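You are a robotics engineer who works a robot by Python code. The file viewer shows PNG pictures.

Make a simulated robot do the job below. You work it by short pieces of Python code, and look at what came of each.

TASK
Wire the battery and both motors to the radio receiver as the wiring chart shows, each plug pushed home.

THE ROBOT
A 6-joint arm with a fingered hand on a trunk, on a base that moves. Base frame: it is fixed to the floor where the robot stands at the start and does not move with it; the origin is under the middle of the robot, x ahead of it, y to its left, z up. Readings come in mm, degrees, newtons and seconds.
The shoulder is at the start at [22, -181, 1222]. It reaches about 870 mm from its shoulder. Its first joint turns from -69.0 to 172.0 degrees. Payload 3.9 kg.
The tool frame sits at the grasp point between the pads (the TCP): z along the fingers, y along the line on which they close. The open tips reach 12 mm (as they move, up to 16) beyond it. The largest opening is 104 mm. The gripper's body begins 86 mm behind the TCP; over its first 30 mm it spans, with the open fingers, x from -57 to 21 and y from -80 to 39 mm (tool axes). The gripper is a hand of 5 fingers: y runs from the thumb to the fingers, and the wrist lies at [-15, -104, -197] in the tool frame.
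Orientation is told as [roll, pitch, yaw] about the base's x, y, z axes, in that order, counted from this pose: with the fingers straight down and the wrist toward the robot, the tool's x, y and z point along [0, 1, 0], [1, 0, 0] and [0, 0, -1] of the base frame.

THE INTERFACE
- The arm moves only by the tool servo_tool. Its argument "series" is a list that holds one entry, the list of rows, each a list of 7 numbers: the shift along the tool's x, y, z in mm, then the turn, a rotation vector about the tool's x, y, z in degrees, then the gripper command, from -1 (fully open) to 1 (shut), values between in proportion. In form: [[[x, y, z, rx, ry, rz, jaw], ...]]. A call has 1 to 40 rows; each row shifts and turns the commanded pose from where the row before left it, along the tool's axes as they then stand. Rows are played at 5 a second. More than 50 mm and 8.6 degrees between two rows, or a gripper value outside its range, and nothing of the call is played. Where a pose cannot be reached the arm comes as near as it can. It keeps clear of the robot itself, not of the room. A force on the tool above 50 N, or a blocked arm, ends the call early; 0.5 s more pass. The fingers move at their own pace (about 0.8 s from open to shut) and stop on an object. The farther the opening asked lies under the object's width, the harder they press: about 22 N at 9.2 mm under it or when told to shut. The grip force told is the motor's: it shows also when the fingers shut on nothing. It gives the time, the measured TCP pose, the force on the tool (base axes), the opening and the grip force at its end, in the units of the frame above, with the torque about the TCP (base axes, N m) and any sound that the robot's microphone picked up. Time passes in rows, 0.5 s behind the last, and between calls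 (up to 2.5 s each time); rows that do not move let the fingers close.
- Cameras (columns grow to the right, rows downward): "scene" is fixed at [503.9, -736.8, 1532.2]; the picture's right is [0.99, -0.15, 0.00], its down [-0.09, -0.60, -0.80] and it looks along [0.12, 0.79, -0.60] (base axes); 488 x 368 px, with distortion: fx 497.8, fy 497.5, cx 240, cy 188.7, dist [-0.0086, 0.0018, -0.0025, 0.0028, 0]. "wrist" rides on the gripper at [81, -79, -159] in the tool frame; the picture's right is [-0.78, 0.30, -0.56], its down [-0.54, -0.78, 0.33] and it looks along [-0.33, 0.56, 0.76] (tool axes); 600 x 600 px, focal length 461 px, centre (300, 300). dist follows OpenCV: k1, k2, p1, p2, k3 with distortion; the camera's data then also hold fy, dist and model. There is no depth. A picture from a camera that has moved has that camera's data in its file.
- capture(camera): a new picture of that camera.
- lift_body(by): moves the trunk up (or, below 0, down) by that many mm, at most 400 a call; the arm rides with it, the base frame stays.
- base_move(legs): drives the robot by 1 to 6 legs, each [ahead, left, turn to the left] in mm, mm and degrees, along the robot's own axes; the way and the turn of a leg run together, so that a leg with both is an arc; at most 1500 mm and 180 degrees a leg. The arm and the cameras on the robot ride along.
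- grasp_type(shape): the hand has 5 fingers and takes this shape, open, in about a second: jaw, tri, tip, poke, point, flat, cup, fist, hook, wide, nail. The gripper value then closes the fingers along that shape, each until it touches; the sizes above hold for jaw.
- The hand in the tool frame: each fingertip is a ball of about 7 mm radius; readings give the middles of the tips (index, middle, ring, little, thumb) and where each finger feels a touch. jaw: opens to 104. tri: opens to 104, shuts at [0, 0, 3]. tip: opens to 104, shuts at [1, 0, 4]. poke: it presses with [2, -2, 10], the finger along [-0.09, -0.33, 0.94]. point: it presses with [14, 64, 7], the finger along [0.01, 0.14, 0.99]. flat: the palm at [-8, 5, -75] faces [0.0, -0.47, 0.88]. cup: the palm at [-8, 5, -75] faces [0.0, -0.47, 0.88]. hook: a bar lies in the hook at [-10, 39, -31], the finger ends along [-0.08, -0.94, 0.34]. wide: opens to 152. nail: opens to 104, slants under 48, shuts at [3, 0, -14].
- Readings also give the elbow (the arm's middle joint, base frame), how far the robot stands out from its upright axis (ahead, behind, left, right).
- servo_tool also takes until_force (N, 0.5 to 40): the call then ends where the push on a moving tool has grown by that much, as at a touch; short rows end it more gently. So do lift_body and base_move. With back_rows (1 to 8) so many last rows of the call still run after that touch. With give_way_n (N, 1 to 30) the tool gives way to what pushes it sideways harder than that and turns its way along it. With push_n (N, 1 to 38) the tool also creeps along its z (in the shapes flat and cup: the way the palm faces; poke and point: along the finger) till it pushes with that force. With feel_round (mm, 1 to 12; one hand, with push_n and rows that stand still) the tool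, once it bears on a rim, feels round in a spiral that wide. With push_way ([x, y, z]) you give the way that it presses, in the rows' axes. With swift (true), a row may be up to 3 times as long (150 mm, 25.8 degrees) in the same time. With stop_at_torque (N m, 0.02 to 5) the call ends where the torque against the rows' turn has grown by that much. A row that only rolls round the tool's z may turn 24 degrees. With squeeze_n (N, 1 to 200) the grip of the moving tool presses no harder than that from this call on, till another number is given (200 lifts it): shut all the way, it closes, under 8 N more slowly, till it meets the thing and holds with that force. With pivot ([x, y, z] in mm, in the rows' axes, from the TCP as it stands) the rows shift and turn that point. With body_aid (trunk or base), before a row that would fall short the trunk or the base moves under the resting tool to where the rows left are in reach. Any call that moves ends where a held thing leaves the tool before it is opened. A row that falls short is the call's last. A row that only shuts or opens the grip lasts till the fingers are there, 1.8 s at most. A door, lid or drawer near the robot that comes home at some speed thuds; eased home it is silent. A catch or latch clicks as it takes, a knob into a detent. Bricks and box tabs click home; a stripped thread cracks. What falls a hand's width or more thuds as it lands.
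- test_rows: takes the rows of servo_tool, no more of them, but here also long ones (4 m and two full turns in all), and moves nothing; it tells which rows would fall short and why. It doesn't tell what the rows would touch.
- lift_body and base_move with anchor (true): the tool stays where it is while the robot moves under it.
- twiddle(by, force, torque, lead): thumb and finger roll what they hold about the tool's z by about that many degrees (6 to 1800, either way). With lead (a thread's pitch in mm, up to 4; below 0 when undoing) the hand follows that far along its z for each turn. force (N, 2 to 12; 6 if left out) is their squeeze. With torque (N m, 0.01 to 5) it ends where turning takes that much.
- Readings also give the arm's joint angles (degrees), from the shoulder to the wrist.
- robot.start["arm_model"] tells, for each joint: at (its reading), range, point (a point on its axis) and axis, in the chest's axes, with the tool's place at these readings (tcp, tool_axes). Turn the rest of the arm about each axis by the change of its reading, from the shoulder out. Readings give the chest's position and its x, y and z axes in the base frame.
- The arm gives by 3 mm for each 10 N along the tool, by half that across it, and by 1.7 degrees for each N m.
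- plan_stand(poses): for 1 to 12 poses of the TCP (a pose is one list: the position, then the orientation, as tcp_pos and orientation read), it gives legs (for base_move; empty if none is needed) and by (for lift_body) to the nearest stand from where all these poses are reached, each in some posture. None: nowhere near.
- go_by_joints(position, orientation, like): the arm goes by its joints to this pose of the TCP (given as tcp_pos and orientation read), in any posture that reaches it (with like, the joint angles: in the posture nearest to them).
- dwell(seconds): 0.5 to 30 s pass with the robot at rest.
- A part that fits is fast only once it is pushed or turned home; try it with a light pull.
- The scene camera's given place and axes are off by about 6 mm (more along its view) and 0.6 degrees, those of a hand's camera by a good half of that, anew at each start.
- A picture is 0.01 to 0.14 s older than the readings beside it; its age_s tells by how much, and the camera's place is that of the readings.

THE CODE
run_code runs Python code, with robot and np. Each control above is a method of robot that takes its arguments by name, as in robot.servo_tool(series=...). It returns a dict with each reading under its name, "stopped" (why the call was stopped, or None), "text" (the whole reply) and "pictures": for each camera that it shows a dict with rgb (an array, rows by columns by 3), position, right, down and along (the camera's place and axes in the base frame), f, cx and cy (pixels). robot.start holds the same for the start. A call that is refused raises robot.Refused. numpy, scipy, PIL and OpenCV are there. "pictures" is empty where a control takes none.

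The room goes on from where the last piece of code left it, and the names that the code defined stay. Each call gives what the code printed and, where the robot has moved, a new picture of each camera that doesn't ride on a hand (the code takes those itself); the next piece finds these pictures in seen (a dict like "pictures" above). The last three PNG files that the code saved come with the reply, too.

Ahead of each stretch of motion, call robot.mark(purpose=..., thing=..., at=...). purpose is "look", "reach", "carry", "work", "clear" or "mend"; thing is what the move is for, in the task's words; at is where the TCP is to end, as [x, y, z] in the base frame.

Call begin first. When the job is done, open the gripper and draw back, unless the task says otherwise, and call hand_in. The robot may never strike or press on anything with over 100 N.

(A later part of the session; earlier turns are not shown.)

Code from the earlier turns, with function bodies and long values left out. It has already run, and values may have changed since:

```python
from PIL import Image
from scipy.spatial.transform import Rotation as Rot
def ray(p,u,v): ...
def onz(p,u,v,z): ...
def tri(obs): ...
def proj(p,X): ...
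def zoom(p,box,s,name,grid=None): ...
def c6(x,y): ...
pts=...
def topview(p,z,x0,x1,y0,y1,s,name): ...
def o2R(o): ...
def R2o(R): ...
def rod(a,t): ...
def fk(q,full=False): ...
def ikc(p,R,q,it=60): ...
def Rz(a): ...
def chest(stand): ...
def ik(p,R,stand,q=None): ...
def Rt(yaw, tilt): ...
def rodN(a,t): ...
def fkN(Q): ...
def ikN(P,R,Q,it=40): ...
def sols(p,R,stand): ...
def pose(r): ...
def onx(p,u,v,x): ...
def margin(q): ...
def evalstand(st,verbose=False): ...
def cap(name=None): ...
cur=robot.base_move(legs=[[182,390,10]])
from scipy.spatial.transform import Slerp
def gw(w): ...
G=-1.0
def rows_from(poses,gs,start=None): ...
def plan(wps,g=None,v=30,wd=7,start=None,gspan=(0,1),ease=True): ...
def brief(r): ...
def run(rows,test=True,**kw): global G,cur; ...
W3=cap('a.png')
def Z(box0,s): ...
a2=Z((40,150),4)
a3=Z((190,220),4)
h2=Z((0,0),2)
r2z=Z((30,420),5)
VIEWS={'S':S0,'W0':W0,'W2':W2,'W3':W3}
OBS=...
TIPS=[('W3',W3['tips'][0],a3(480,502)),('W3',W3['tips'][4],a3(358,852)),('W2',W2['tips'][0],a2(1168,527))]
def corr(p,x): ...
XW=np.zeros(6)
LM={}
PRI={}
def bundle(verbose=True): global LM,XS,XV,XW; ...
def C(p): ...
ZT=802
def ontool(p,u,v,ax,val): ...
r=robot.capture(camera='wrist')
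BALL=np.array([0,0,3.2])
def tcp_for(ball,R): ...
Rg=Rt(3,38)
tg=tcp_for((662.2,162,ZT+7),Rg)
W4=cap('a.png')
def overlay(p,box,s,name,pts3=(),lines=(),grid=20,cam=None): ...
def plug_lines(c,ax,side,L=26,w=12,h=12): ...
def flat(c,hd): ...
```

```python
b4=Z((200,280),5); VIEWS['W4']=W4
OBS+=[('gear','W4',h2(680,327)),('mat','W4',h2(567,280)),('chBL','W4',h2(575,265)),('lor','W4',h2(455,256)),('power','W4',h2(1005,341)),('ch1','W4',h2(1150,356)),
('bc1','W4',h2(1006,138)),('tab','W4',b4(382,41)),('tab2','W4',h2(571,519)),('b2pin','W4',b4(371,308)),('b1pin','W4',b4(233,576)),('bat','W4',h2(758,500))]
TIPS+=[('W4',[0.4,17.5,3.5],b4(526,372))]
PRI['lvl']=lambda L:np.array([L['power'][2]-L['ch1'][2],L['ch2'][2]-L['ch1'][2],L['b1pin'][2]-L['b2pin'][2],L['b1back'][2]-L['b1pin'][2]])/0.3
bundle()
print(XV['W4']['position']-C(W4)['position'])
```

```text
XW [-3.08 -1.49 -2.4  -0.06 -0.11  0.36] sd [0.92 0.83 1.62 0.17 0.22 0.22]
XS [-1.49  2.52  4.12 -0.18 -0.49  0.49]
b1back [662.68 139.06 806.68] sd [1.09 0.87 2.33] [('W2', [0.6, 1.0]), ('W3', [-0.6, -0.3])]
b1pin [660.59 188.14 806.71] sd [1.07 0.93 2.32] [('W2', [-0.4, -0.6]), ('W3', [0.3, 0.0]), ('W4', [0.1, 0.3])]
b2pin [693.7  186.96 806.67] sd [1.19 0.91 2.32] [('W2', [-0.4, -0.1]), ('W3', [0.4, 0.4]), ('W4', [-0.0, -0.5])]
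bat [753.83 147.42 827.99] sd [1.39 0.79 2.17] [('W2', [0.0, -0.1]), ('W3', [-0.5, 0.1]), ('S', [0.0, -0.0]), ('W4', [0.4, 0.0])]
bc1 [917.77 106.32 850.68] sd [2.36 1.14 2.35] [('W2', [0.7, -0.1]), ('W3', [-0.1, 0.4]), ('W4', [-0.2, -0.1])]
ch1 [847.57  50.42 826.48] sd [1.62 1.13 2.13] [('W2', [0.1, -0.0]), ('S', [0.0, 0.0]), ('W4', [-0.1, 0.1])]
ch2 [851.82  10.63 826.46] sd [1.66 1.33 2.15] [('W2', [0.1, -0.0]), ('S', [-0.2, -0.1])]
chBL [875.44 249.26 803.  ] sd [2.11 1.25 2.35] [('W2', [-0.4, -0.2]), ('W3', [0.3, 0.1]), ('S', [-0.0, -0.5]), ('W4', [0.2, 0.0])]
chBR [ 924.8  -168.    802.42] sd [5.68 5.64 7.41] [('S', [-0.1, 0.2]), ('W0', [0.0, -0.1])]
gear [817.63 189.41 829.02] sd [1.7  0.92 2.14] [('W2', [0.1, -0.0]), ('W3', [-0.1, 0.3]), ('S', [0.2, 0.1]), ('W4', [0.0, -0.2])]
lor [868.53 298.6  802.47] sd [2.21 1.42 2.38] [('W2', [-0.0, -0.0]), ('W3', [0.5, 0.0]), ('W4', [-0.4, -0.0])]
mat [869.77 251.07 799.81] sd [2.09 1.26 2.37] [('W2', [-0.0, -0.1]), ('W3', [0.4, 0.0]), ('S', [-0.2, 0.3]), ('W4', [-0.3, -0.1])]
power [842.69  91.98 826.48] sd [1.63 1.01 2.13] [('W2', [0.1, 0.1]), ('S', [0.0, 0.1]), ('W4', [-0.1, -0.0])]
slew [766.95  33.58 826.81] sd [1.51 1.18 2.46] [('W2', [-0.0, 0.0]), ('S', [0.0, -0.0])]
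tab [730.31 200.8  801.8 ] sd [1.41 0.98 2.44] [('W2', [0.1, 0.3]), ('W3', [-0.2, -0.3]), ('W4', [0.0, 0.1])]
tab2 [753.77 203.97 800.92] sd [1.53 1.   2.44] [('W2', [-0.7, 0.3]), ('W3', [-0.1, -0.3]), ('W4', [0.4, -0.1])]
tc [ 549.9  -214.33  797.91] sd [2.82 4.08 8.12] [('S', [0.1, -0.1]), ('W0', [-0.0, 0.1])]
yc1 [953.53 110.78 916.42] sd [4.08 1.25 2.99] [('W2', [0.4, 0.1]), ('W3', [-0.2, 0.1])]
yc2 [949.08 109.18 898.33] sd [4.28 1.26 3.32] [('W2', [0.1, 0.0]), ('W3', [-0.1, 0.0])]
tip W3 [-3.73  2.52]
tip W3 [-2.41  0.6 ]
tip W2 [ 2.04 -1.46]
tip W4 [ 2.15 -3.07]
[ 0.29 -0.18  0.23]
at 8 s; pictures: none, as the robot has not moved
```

```python
ZT=800
tg=tcp_for((662.0,163.0,ZT+5.5),Rg); P,R=pose(cur)
poses=[((tg[0],tg[1],z),Rg) for z in np.r_[P[2]-6,P[2]-12,P[2]-17,np.arange(P[2]-19.5,tg[2]-0.1,-1.5)]]
run(rows_from(poses,[G]*len(poses)),test=False,until_force=3)
W5=cap(); overlay(W5,(200,280,420,500),5,'b.png',[W5['tcp']+W5['R']@np.array(W5['tips'][i]) for i in (0,4)],flat((661.6,163.3,806.5),92.5))
```

```text
{'stopped': "stopped in row 10: the force on the tool changed by as much as was asked; the commanded pose now lies on the row's line, as far along as the tool got", 't': 10.6, 'tcp_pos': [662.7, 162.1, 812.5], 'orientation': [38.2, 0.0, 3.2], 'contact_force': [-0.6, -0.6, 1.0], 'torque': [-0.02, 0.01, 0.0], 'width': 22.3, 'grasp_force': 0.0, 'joint angles': [-3.8, 46.5, 0.0, 102.7, 70.5, -46.2, 20.5]}
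tips [0.4, 16.5, 3.8] [0.4, -17.3, 3.0]
  > touch: [-, -, -, -, [-6.3, -21.0, 11.7]]
  > joints allow a turn about the tool's z of: [90.0, -90.0]
  > stopped in row 10: the force on the tool changed by as much as was asked; the commanded pose now lies on the row's line, as far along as the tool got
at 11 s; pictures: scene, b.png
```

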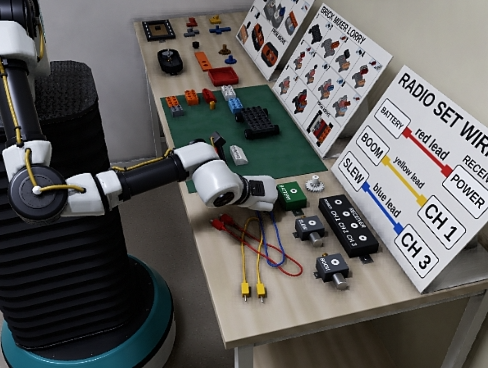

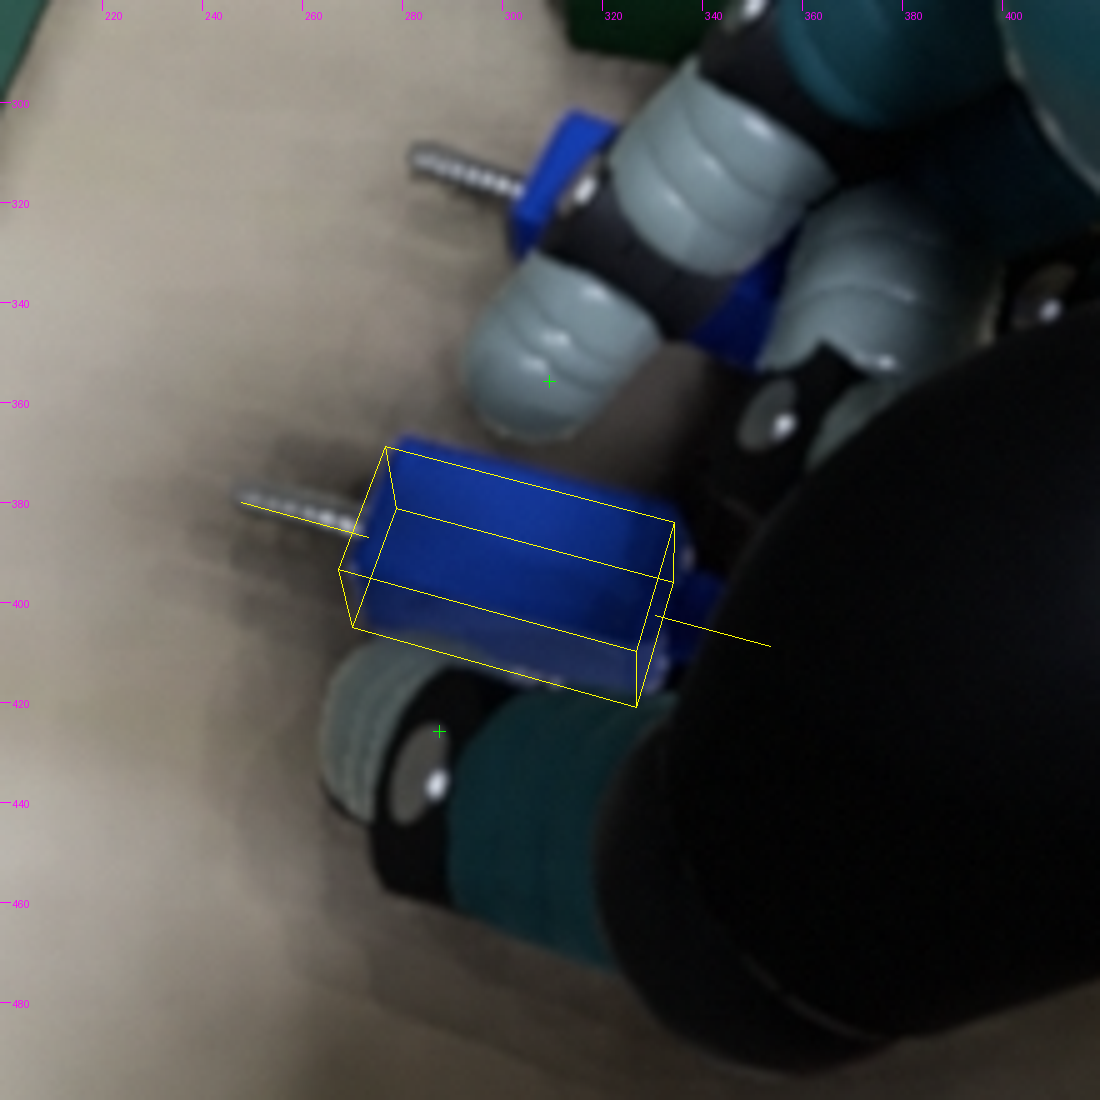

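```python
robot.mark(purpose='work',thing='blue lead plug',at=[662.5,162,812])
P,R=pose(cur)
d=R.T@np.array([-0.5,0,-0.5])
run([[*d,0,0,0,gw(15)],[0,0,0,0,0,0,gw(9)],[0,0,0,0,0,0,1],[0,0,0,0,0,0,1]],test=False)
W6=cap(); overlay(W6,(200,280,420,500),5,'b.png',[W6['tcp']+W6['R']@np.array(W6['tips'][i]) for i in (0,4)],flat((661.6,163.3,806.5),92.5))
```

```text
{'stopped': None, 't': 12.2, 'tcp_pos': [661.4, 161.6, 812.0], 'orientation': [38.2, -0.1, 3.2], 'contact_force': [0.6, 0.3, 1.6], 'torque': [0.03, 0.02, 0.01], 'width': 13.0, 'grasp_force': 22.2, 'joint angles': [-4.0, 46.5, 0.0, 102.7, 70.6, -46.0, 20.4]}
tips [1.6, 10.9, 2.6] [-0.3, -11.1, 1.3]
  > mean force: [-0.03, -0.06, 0.83]
  > touch: [[1.7, 7.3, 2.9], -, -, -, [0.0, -5.8, 3.0]]
  > joints allow a turn about the tool's z of: [90.0, -90.0]
at 12 s; pictures: scene, b.png
```

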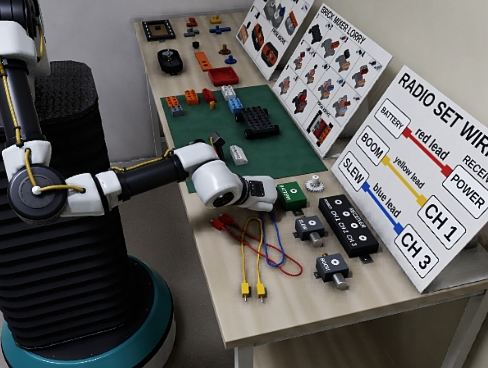

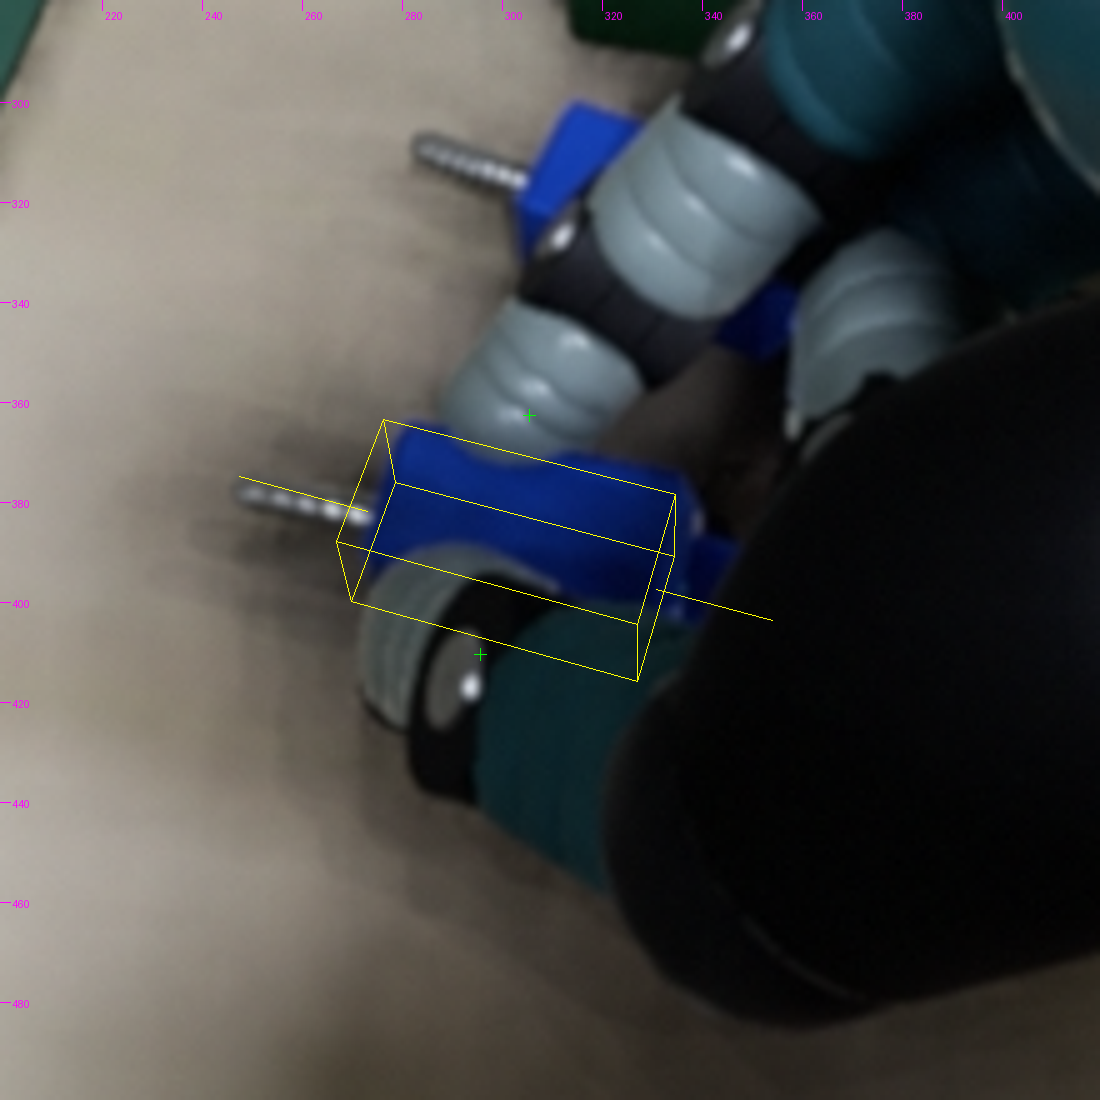

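```python
robot.mark(purpose='carry',thing='blue lead plug',at=[856,-29,875])
P,R=pose(cur)
poses=[(P+[0,-dy,dz],R) for dy,dz in ((0,4),(0,12),(2,24),(6,38),(10,48))]
run(rows_from(poses,[1]*len(poses)),test=False)
W7=cap(); zoom(W7,(200,280,420,500),5,'b.png',20)
```

```text
{'stopped': None, 't': 13.7, 'tcp_pos': [661.8, 152.5, 860.0], 'orientation': [38.2, 0.0, 3.0], 'contact_force': [0.5, 0.3, -0.3], 'torque': [-0.01, 0.02, 0.05], 'width': 12.8, 'grasp_force': 22.0, 'joint angles': [-6.7, 56.7, 0.0, 108.2, 74.6, -42.6, 27.6]}
tips [1.6, 10.9, 2.6] [0.3, -9.9, 2.2]
  > touch: [[1.1, 6.7, 2.2], -, -, -, [0.4, -7.0, 1.6]]
  > joints allow a turn about the tool's z of: [80.0, -100.0]
at 14 s; pictures: scene, b.png
```

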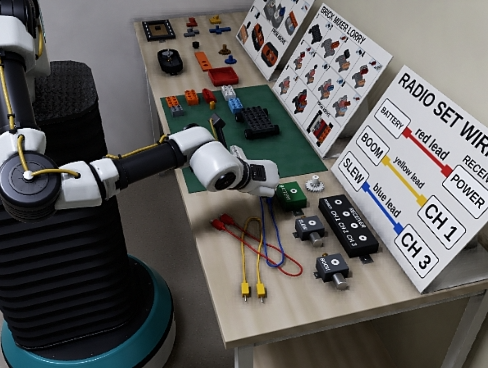

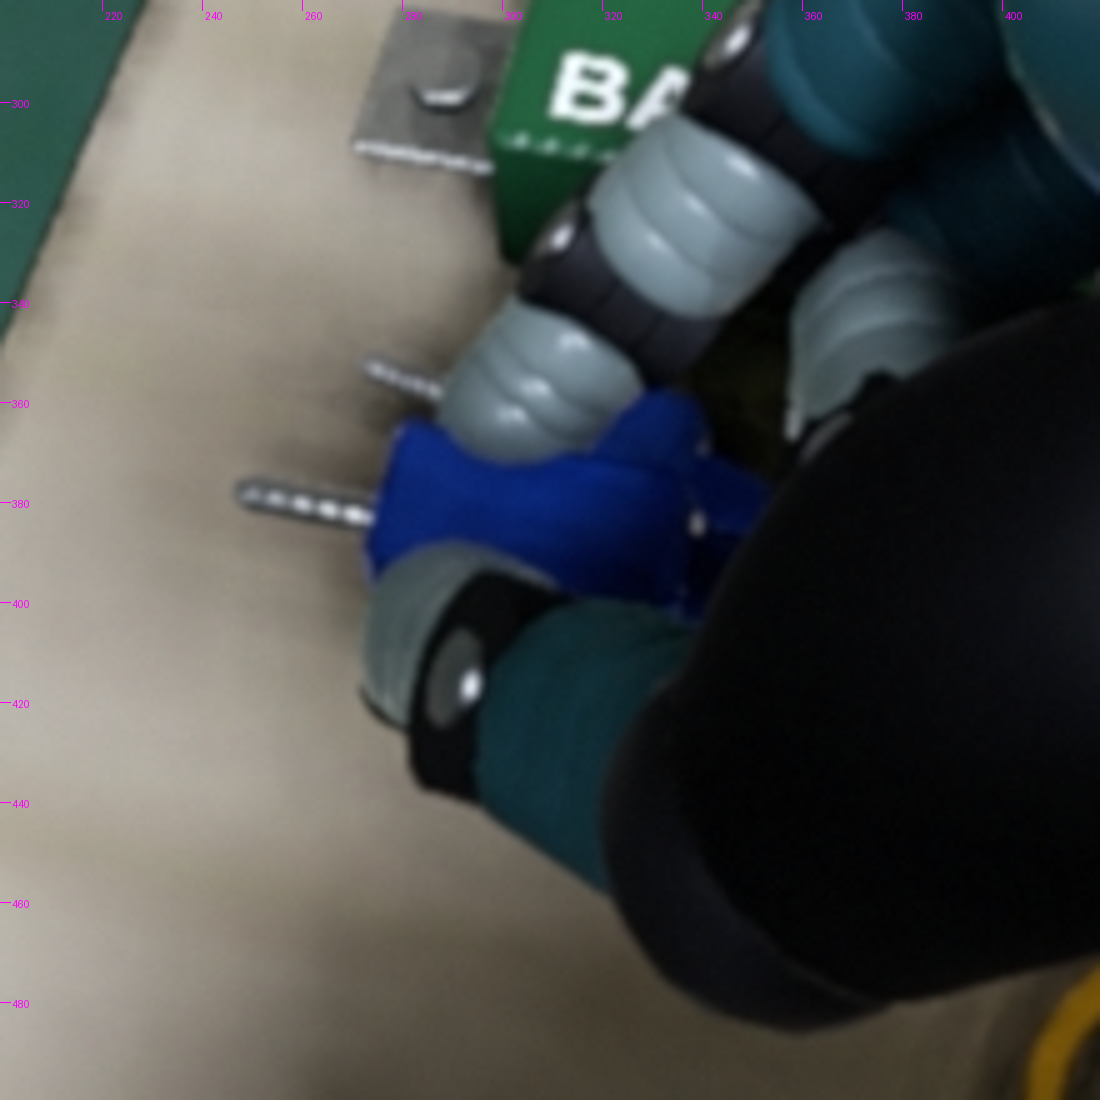

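```python
def totool(p,X): return p['R'].T@(np.array(X)-p['tcp'])
for nm,uv in (('tip',b4(237,491)),('base',b4(373,517))):
    print(nm,'y=0',ontool(W7,*uv,1,0),'table',totool(W6,onz(C(W6),*uv,806.3)),onz(C(W6),*uv,806.3))
PRI['tab']=lambda L:np.array([L['mat'][2]-801.0,L['b1pin'][2]-806.3])/0.7
VIEWS['W5']=W5; VIEWS['W6']=W6
OBS+=[('b1pin','W5',b4(233,493)),('b2pin','W5',b4(410,154)),('b2pin','W6',b4(413,146))]
bundle(False)
for k in ('power','ch1','ch2','slew','bat','b2pin'): print(k,LM[k])
print('ch3',onz(XV['S'],*c6(*pts['ch3'][:2]),826.5),2*LM['ch2']-LM['ch1'])
for nm,uv in (('tip',b4(237,491)),('base',b4(373,517))):
    print(nm,'y=0',ontool(W7,*uv,1,0),'table',totool(W6,onz(XV['W6'],*uv,806.3)))
Image.fromarray(W7['rgb']).resize((1200,1200),Image.BICUBIC).save('a.png')
```

```text
tip y=0 [16.74  0.   19.37] table [17.27 -0.7  20.84] [659.24 187.98 806.3 ]
base y=0 [7.88 0.   9.9 ] table [ 7.55  0.13 13.19] [660.75 175.68 806.3 ]
XW [-3.16 -0.35  0.14  0.14 -0.08  0.4 ] sd [0.81 0.78 1.28 0.16 0.19 0.2 ]
XS [-1.01  2.9   3.93 -0.17 -0.47  0.42]
power [843.85  92.26 826.16]
ch1 [848.67  50.85 826.15]
ch2 [852.96  11.16 826.12]
slew [768.24  34.04 826.44]
bat [754.97 147.54 827.78]
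b2pin [695.78 186.51 807.18]
ch3 [857.64 -29.05 826.5 ] [857.25 -28.53 826.09]
tip y=0 [16.61  0.   18.95] table [17.29 -1.94 20.85]
base y=0 [7.85 0.   9.66] table [ 7.72 -1.14 13.33]
at 14 s; pictures: a.png
```

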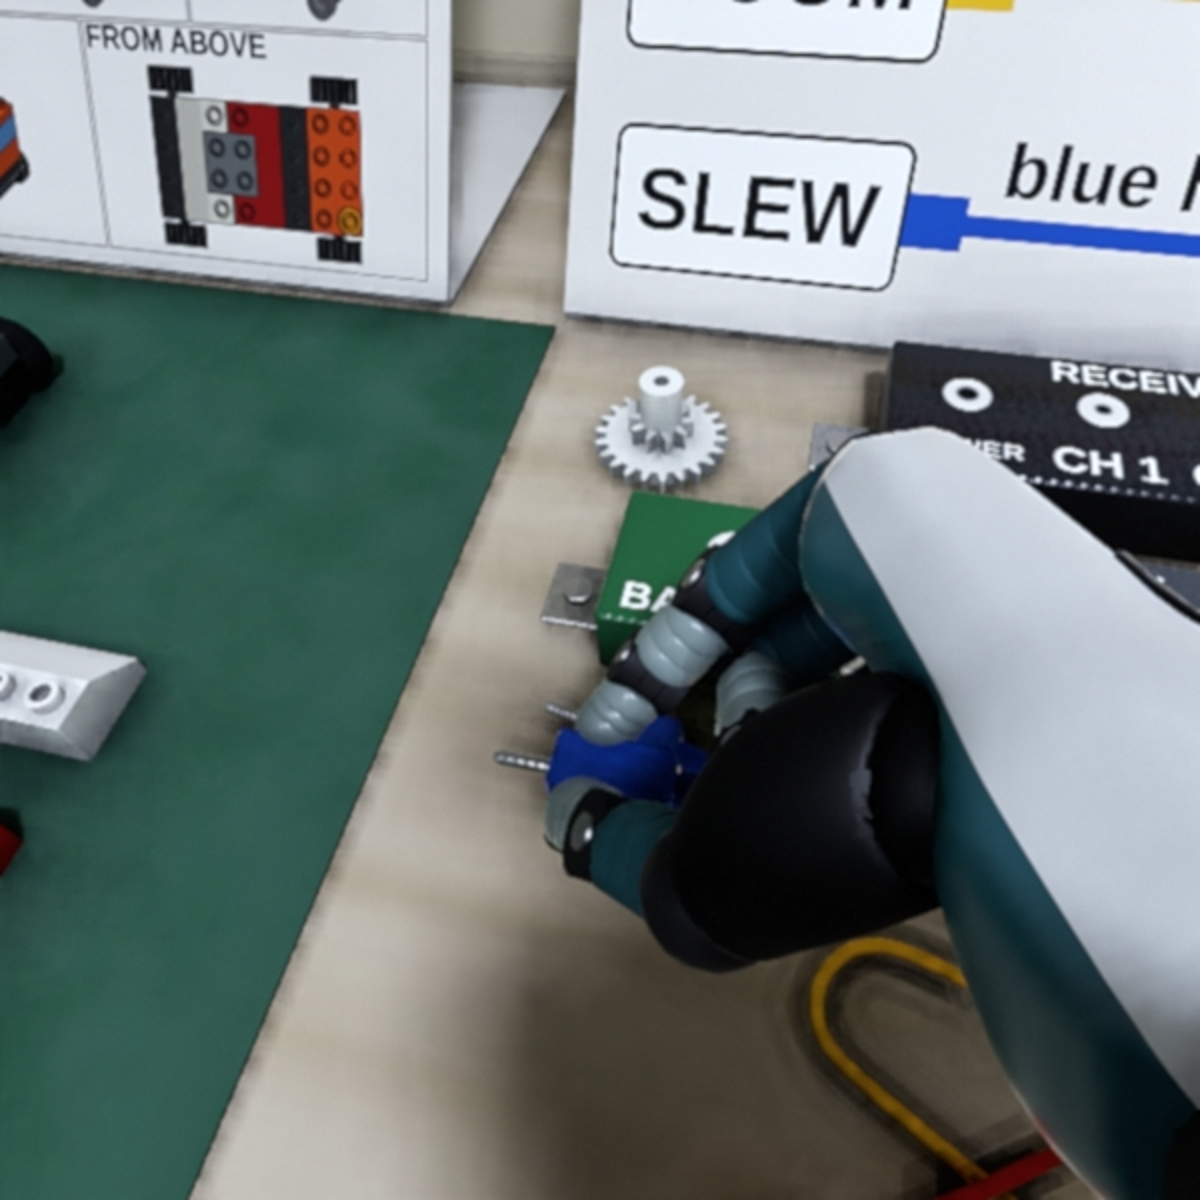

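```python
def Rplace(d,yaw):
    d=np.array(d,float)/np.linalg.norm(d)
    y=np.array([0,1.,0]); y=y-d*(y@d); y/=np.linalg.norm(y)
    A=np.array([d,y,np.cross(d,y)]).T
    D=np.array([0,0,-1.]); Y=np.array([np.cos(np.radians(yaw)),np.sin(np.radians(yaw)),0])
    return np.array([D,Y,np.cross(D,Y)]).T@A.T
def mixR(A,B,t): return Slerp([0,1],Rot.from_matrix(np.array([A,B])))([t]).as_matrix()[0]
PIN=np.array([17.3,-1.3,20.8]); DIR=np.array([0.785,-0.06,0.616])
SOCK={'ch3':np.array([857.4,-28.8,826.2])}
Rp=Rplace(DIR,45); tp=SOCK['ch3']+[0,0,28]-Rp@PIN; print(tp,R2o(Rp))
P,R=pose(cur)
rows=plan([((705,75,905),mixR(R,Rp,.35)),((800,-10,912),mixR(R,Rp,.8)),(tp,Rp)],v=24,wd=6)
print(len(rows)); t=robot.test_rows(series=[rows])['text']; print(t)
if t.startswith('every row'):
    robot.mark(purpose='carry',thing='blue lead plug to CH 3',at=tp.tolist())
    run(rows,test=False); W8=cap('a.png')
    overlay(W8,(120,260,400,500),4,'b.png',[SOCK['ch3'],LM['ch2'],W8['tcp']+W8['R']@PIN],[(SOCK['ch3'],SOCK['ch3']+[0,0,28])])
```

```text
[853.18 -24.99 880.68] [-51.88  -3.44  45.  ]
19
every row is in reach
fingertips at the last pose, as now bent (base frame): [[863.0, -18.0, 879.0], [822.0, 0.0, 923.0], [823.0, -4.0, 941.0], [824.0, -9.0, 952.0], [848.0, -33.0, 879.0]]
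{'stopped': None, 't': 18.6, 'tcp_pos': [853.4, -25.1, 882.1], 'orientation': [-52.0, -3.3, 45.3], 'contact_force': [0.2, 0.9, 0.5], 'torque': [0.01, -0.01, -0.02], 'width': 12.7, 'grasp_force': 22.2, 'joint angles': [24.5, 35.1, 0.0, 75.2, 30.1, -36.6, -59.3]}
tips [1.6, 10.8, 3.0] [1.3, -10.7, 1.8]
  > touch: [[1.9, 7.0, 2.7], -, -, -, [1.2, -6.5, 2.1]]
  > joints allow a turn about the tool's z of: [20.0, -100.0]
at 19 s; pictures: scene, a.png, b.png
```

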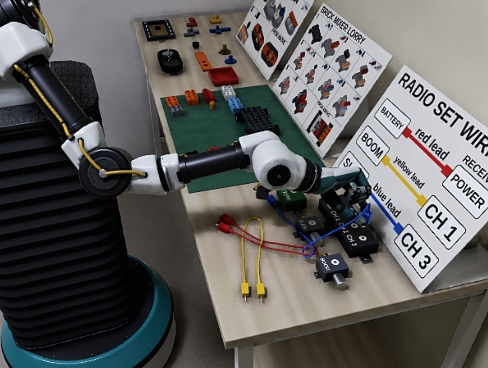

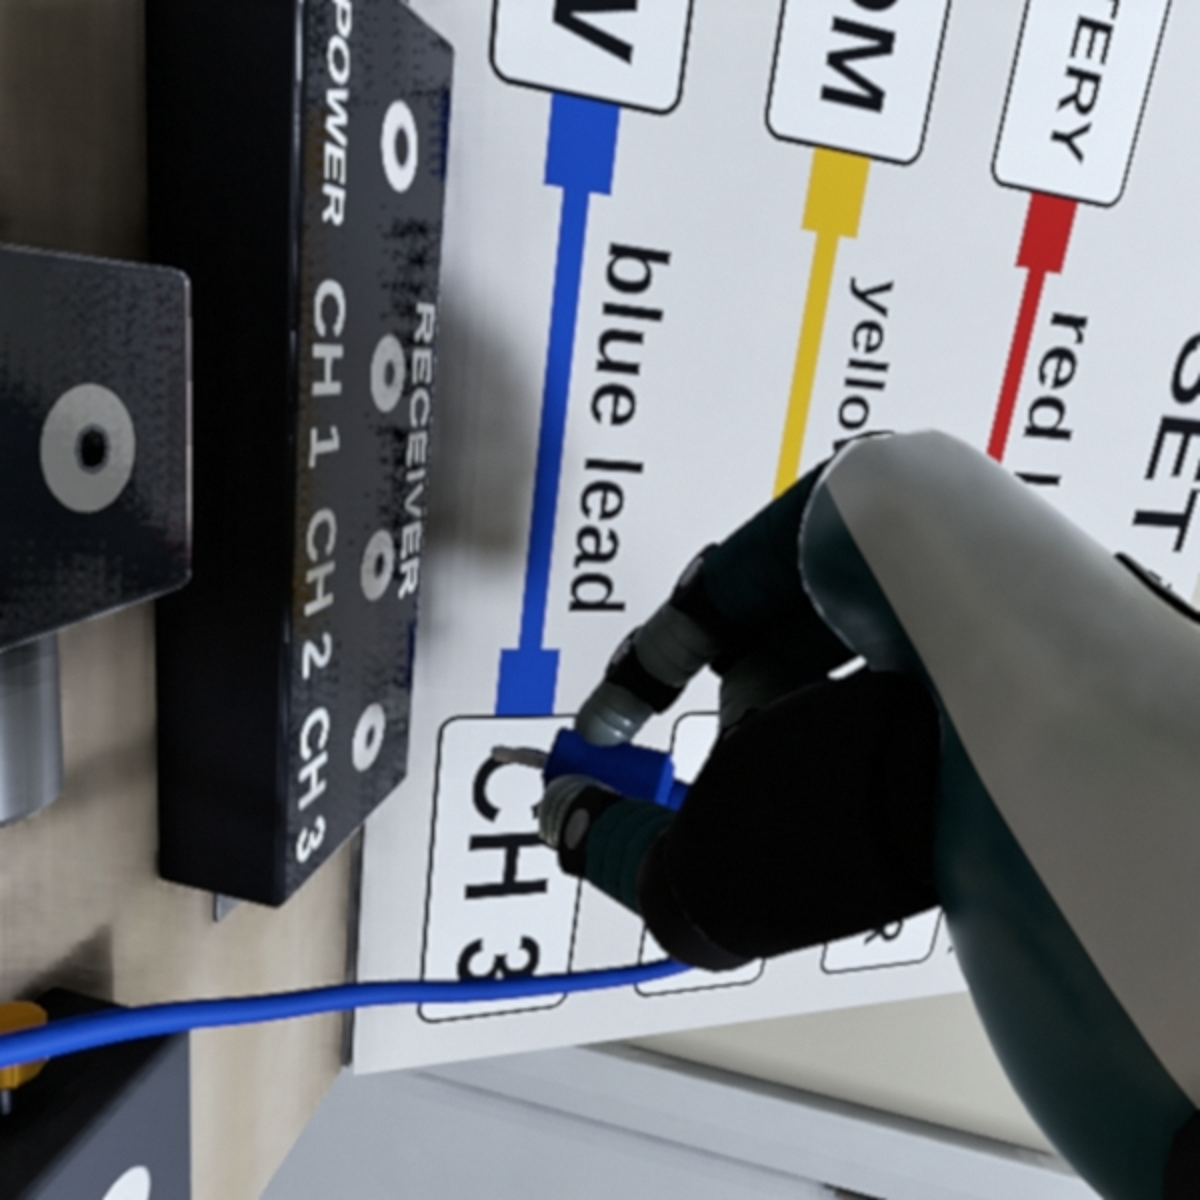

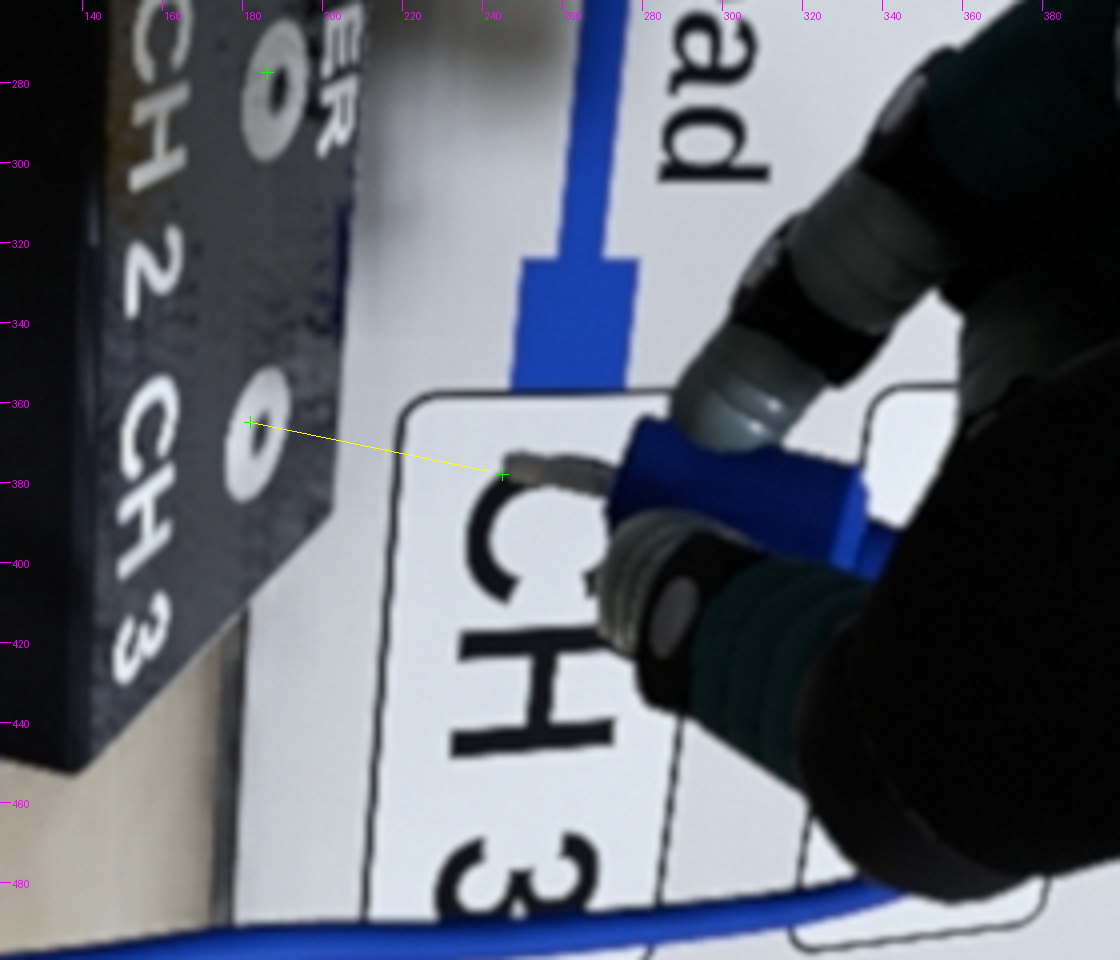

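```python
def scene(name='s.png',box=(200,150,400,320),s=6):
    p=robot.capture(camera='scene')['pictures']['scene']; zoom(p,box,s,name,20); return p
S2=scene()
b8=Z((120,260),4); VIEWS['W8']=W8; VIEWS['W7']=W7
OBS+=[('power','W8',h2(399.5,146)),('ch1','W8',h2(387.5,373)),('ch2','W8',b8(274,92)),('ch3','W8',b8(257,434)),('slew','W8',h2(88,447)),('ch3','S',c6(1037,527)),
('bc1','W8',h2(610,195)),('yc1','W8',h2(857,237)),('yc2','W8',h2(802,229)),('chBR','W8',h2(356,1070)),
('power','W7',h2(967,394)),('ch1','W7',h2(1104,410)),('gear','W7',h2(662,381)),('mat','W7',h2(555,326)),('bc1','W7',h2(969,199))]
PRI['row']=lambda L:np.r_[(L['ch3']-2*L['ch2']+L['ch1'])/0.3]
bundle()
print(XV['W8']['position']-C(W8)['position'])
```

```text
XW [-3.39 -0.89 -1.43  0.1   0.05  0.38] sd [0.67 0.56 0.76 0.11 0.14 0.14]
XS [-0.49  3.91  4.23 -0.17 -0.47  0.21]
b1back [664.01 138.78 807.17] sd [0.76 0.66 0.83] [('W2', [0.5, 0.9]), ('W3', [-0.5, -0.3])]
b1pin [661.57 187.85 807.2 ] sd [0.7  0.66 0.78] [('W2', [-1.1, -0.5]), ('W3', [-0.2, 0.7]), ('W4', [-0.4, 0.4]), ('W5', [2.1, -1.1])]
b2pin [695.64 186.19 807.39] sd [0.75 0.61 0.83] [('W2', [0.3, -0.6]), ('W3', [1.2, -0.6]), ('W4', [1.0, -1.9]), ('W5', [-1.7, 6.7]), ('W6', [-0.5, 0.8])]
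bat [755.15 147.04 827.9 ] sd [0.99 0.54 1.19] [('W2', [-0.2, -0.2]), ('W3', [-0.4, 0.0]), ('S', [0.0, -0.2]), ('W4', [0.5, 0.1])]
bc1 [918.56 105.8  851.39] sd [1.22 0.56 0.73] [('W2', [0.6, -0.0]), ('W3', [-0.2, 0.5]), ('W4', [-0.4, 0.0]), ('W8', [-0.1, -0.1]), ('W7', [0.5, -0.4])]
ch1 [848.84  49.74 826.73] sd [1.07 0.5  0.71] [('W2', [0.2, 0.1]), ('S', [-0.1, 0.1]), ('W4', [0.1, 0.2]), ('W8', [0.0, 0.2]), ('W7', [-0.4, 0.1])]
ch2 [853.36   9.93 826.64] sd [1.11 0.57 0.71] [('W2', [0.3, -0.1]), ('S', [-0.2, 0.0]), ('W8', [0.2, -0.3])]
ch3 [857.92 -29.81 826.56] sd [1.36 0.75 0.78] [('W8', [-0.0, 0.1]), ('S', [-0.2, 0.2])]
chBL [876.59 248.44 803.7 ] sd [1.43 0.87 1.33] [('W2', [-0.4, -0.2]), ('W3', [0.3, 0.1]), ('S', [0.0, -0.6]), ('W4', [0.2, 0.1])]
chBR [ 927.08 -168.26  803.68] sd [1.62 1.28 1.11] [('S', [0.1, 0.0]), ('W0', [0.0, -0.2]), ('W8', [-0.1, 0.0])]
gear [818.88 188.82 829.22] sd [1.15 0.61 1.06] [('W2', [0.1, -0.0]), ('W3', [0.0, 0.3]), ('S', [0.3, 0.1]), ('W4', [0.1, -0.0]), ('W7', [-0.2, -0.2])]
lor [869.83 297.73 803.05] sd [1.58 1.06 1.54] [('W2', [0.1, -0.0]), ('W3', [0.4, 0.0]), ('W4', [-0.4, 0.0])]
mat [870.57 250.22 800.88] sd [0.98 0.74 0.63] [('W2', [-0.1, -0.0]), ('W3', [0.2, 0.0]), ('S', [-0.3, 0.2]), ('W4', [-0.5, -0.2]), ('W7', [0.4, 0.1])]
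power [844.07  91.52 826.78] sd [1.   0.5  0.71] [('W2', [0.1, -0.0]), ('S', [-0.0, 0.1]), ('W4', [-0.2, -0.2]), ('W8', [-0.1, 0.0]), ('W7', [0.1, 0.1])]
slew [768.61  32.54 826.15] sd [1.2  0.55 1.06] [('W2', [0.2, 0.2]), ('S', [0.1, 0.3]), ('W8', [0.0, -0.1])]
tab [731.63 200.29 802.02] sd [1.03 0.71 1.59] [('W2', [-0.0, 0.2]), ('W3', [-0.2, -0.2]), ('W4', [0.1, 0.0])]
tab2 [755.08 203.44 801.16] sd [1.13 0.73 1.6 ] [('W2', [-0.8, 0.2]), ('W3', [-0.0, -0.2]), ('W4', [0.4, -0.1])]
tc [ 552.52 -214.67  795.96] sd [2.14 2.46 4.66] [('S', [0.2, -0.2]), ('W0', [-0.0, 0.1])]
yc1 [955.22 110.11 916.5 ] sd [1.21 0.63 0.68] [('W2', [0.5, 0.0]), ('W3', [-0.2, 0.1]), ('W8', [0.0, -0.0])]
yc2 [947.13 108.87 900.94] sd [1.23 0.62 0.69] [('W2', [0.0, 0.4]), ('W3', [-0.2, -0.3]), ('W8', [-0.1, -0.0])]
tip W3 [-4.28  2.64]
tip W3 [-3.01  1.15]
tip W2 [ 1.52 -1.57]
tip W4 [ 1.61 -2.94]
[ 0.02  0.22 -0.07]
at 19 s; pictures: s.png
```

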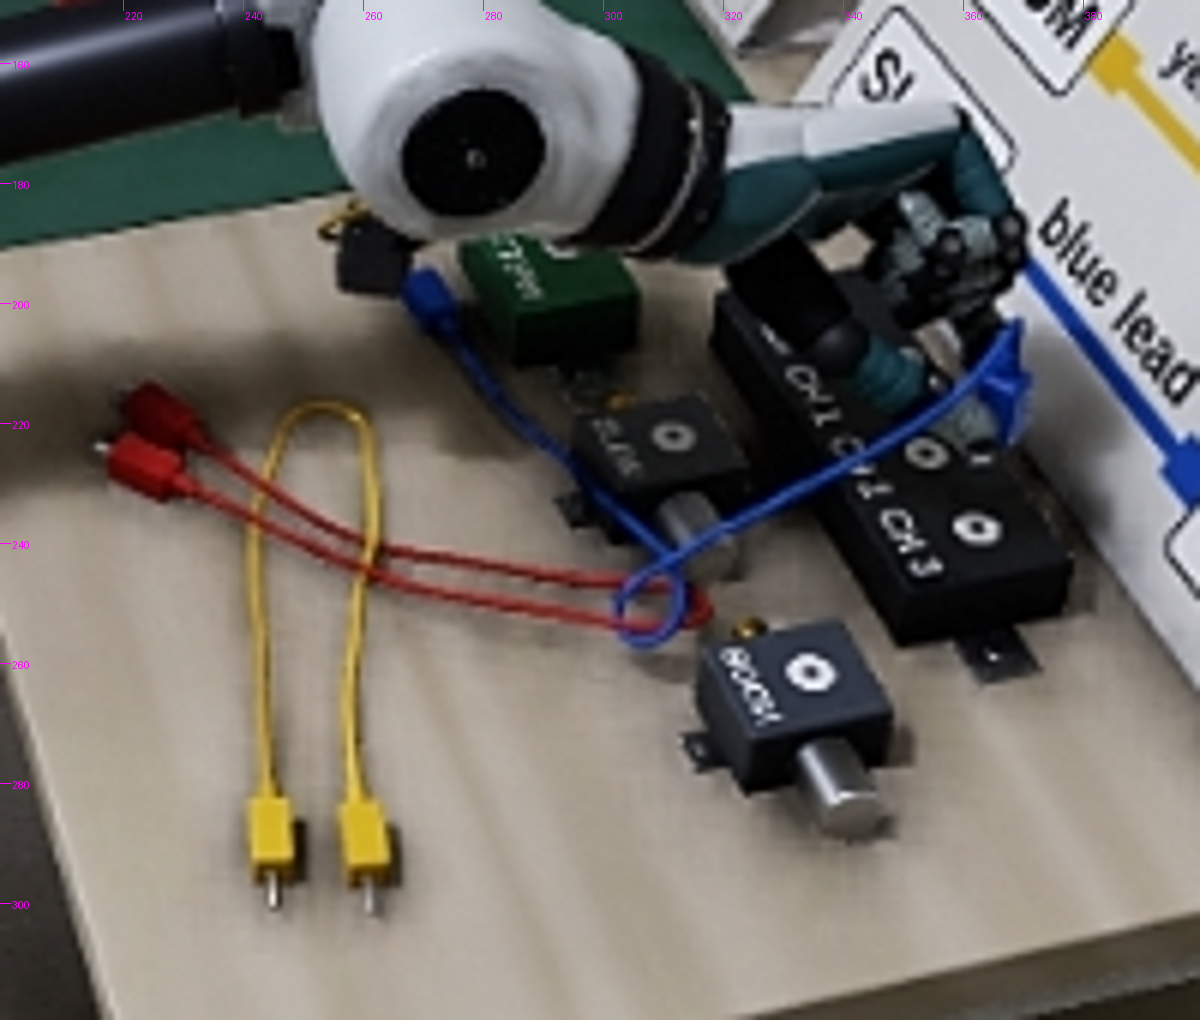

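```python
def nearray(p,uv,X):
    o,d=ray(C(p),*uv); o=p['R'].T@(o-p['tcp']); d=p['R'].T@d; return o+d*((np.array(X)-o)@d)
print(totool(W6,onz(XV['W6'],*b4(237,491),807.0)),totool(W6,onz(XV['W6'],*b4(373,517),807.0)))
PIN=nearray(W8,b8(503,466),[17.3,-1,20.4]); BASE=nearray(W8,b8(612,480),PIN-12.3*DIR); print(PIN,BASE,(PIN-BASE)/np.linalg.norm(PIN-BASE))
SOCK['ch3']=LM['ch3'].copy()
P,R=pose(cur); print('pin now',P+R@PIN,R@(PIN-BASE)/np.linalg.norm(PIN-BASE))
tp=SOCK['ch3']+[0,0,3.5]-Rp@PIN
run(plan([(tp,Rp)],v=10),test=False); W9=cap()
overlay(W9,(180,320,340,440),8,'b.png',[SOCK['ch3'],W9['tcp']+W9['R']@PIN],[(SOCK['ch3'],SOCK['ch3']+[0,0,16])],grid=10)
S3=robot.capture(camera='scene')['pictures']['scene']
overlay(S3,(335,200,395,260),16,'s.png',[SOCK['ch3'],W9['tcp']+W9['R']@PIN],grid=10,cam=XV['S'])
print('pin',W9['tcp']+W9['R']@PIN-SOCK['ch3'])
```

```text
[17.43 -2.45 20.07] [ 7.83 -1.65 12.52]
[17.78 -0.46 20.34] [ 8.41  1.01 12.54] [ 0.76 -0.12  0.64]
pin now [857.76 -27.91 855.59] [-0.02 -0.07 -1.  ]
{'stopped': None, 't': 19.9, 'tcp_pos': [854.3, -27.5, 855.5], 'orientation': [-51.8, -3.3, 44.8], 'contact_force': [0.3, 0.0, 0.3], 'torque': [0.01, 0.03, 0.01], 'width': 12.7, 'grasp_force': 22.4, 'joint angles': [24.7, 33.5, 0.0, 71.0, 30.1, -33.1, -61.4]}
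tips [1.6, 10.8, 3.0] [1.3, -10.7, 1.8]
  > touch: [[2.2, 6.4, 3.3], -, -, -, [1.5, -5.5, 2.0]]
  > joints allow a turn about the tool's z of: [20.0, -90.0]
pin [ 0.66 -0.47  2.41]
at 20 s; pictures: scene, b.png, s.png
```

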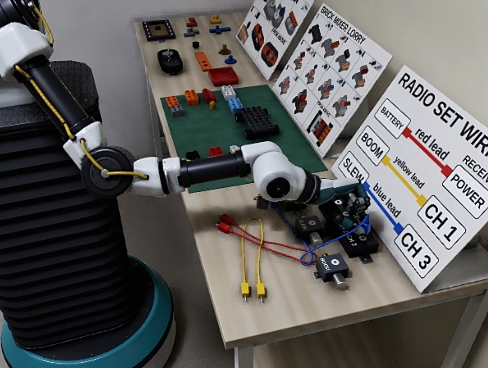

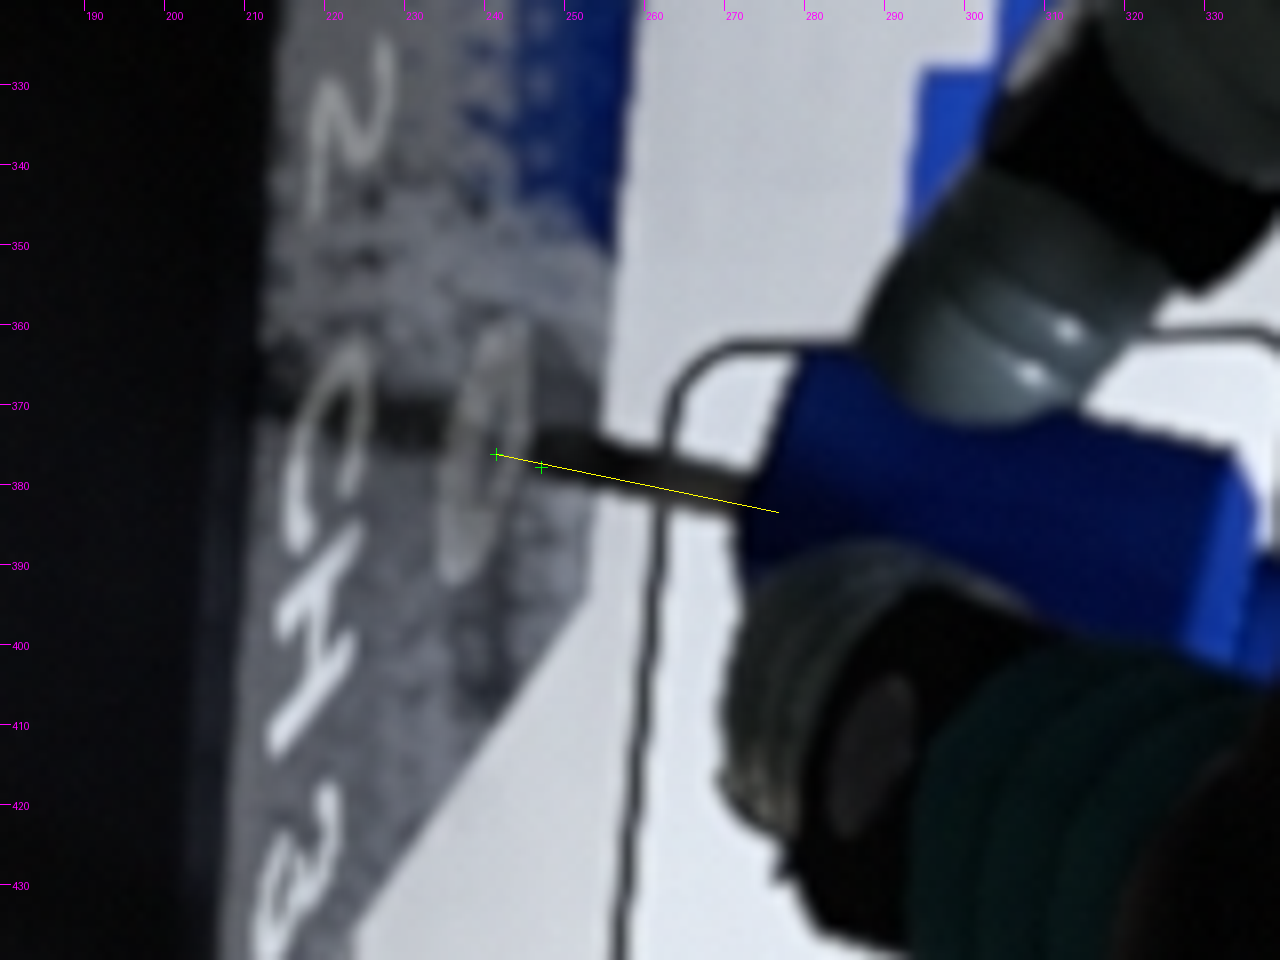

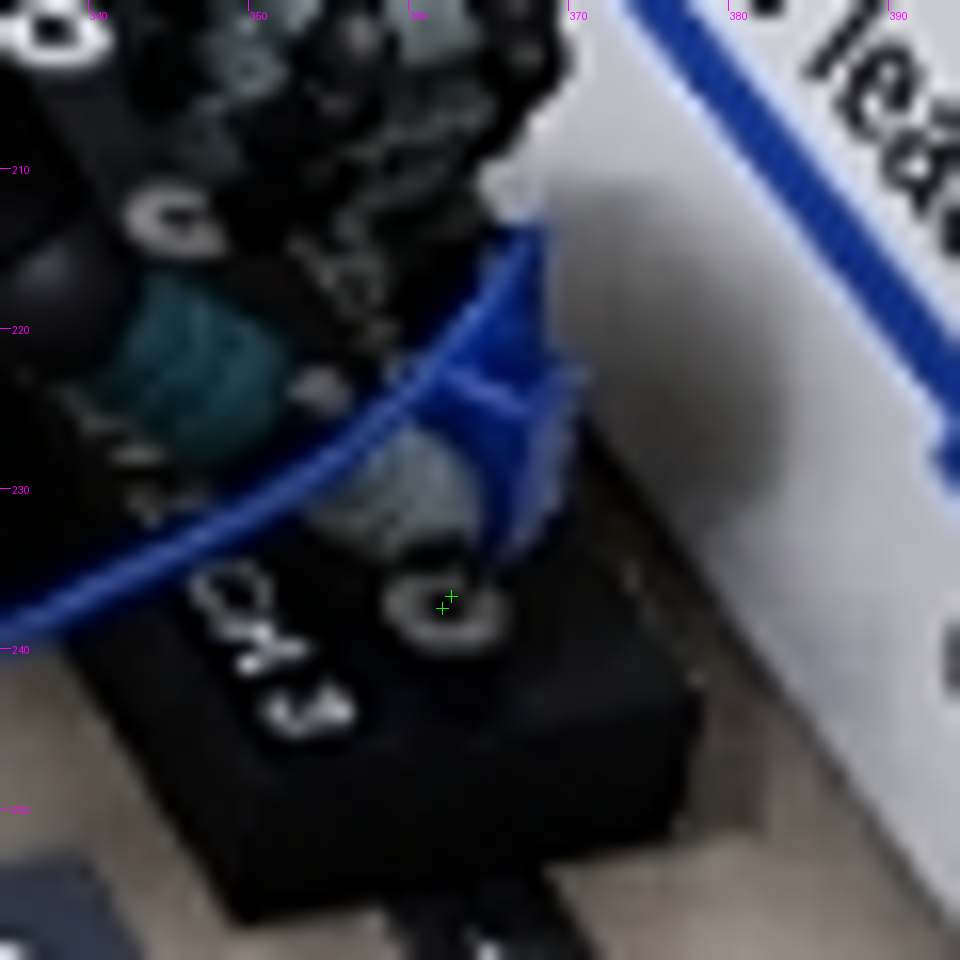

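```python
def vrows(steps,first=(0,0,0),g=None):
    P,R=pose(cur); rows=[]
    for i,s in enumerate(steps):
        d=np.array([0,0,s],float)+(np.array(first) if i==0 else 0)
        rows.append([*(R.T@d).tolist(),0,0,0,G if g is None else g])
    return rows
print(C(W9)['down'])
robot.mark(purpose='work',thing='blue lead plug into CH 3',at=(pose(cur)[0]+[0,0,-15]).tolist())
run(vrows([-0.7,-1,-1,-1,-1,-1.5,-1.5,-1.5,-1.5],first=0.55*np.r_[C(W9)['down'][:2],0]),test=False,until_force=4)
def pinview(box=(180,320,340,440)):
    W=cap(); zoom(W,box,8,'b.png',10); return W
W10=pinview(); print('pin',W10['tcp']+W10['R']@PIN-SOCK['ch3'])
```

```text
[-0.14 -0.98  0.16]
{'stopped': "stopped in row 7: the force on the tool changed by as much as was asked; the commanded pose now lies on the row's line, as far along as the tool got", 't': 21.8, 'tcp_pos': [853.6, -27.3, 852.7], 'orientation': [-52.0, -3.3, 44.8], 'contact_force': [0.5, 0.8, 1.6], 'torque': [0.01, -0.01, -0.02], 'width': 12.7, 'grasp_force': 21.3, 'joint angles': [24.7, 33.4, 0.0, 70.5, 30.4, -32.7, -61.8]}
tips [2.1, 11.2, 3.2] [0.3, -11.1, 2.1]
  > touch: [[1.0, 7.4, 2.9], -, -, -, [0.9, -6.1, 1.5]]
  > joints allow a turn about the tool's z of: [20.0, -90.0]
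  > stopped in row 7: the force on the tool changed by as much as was asked; the commanded pose now lies on the row's line, as far along as the tool got
pin [ 0.02 -0.34 -0.37]
at 22 s; pictures: scene, b.png
```

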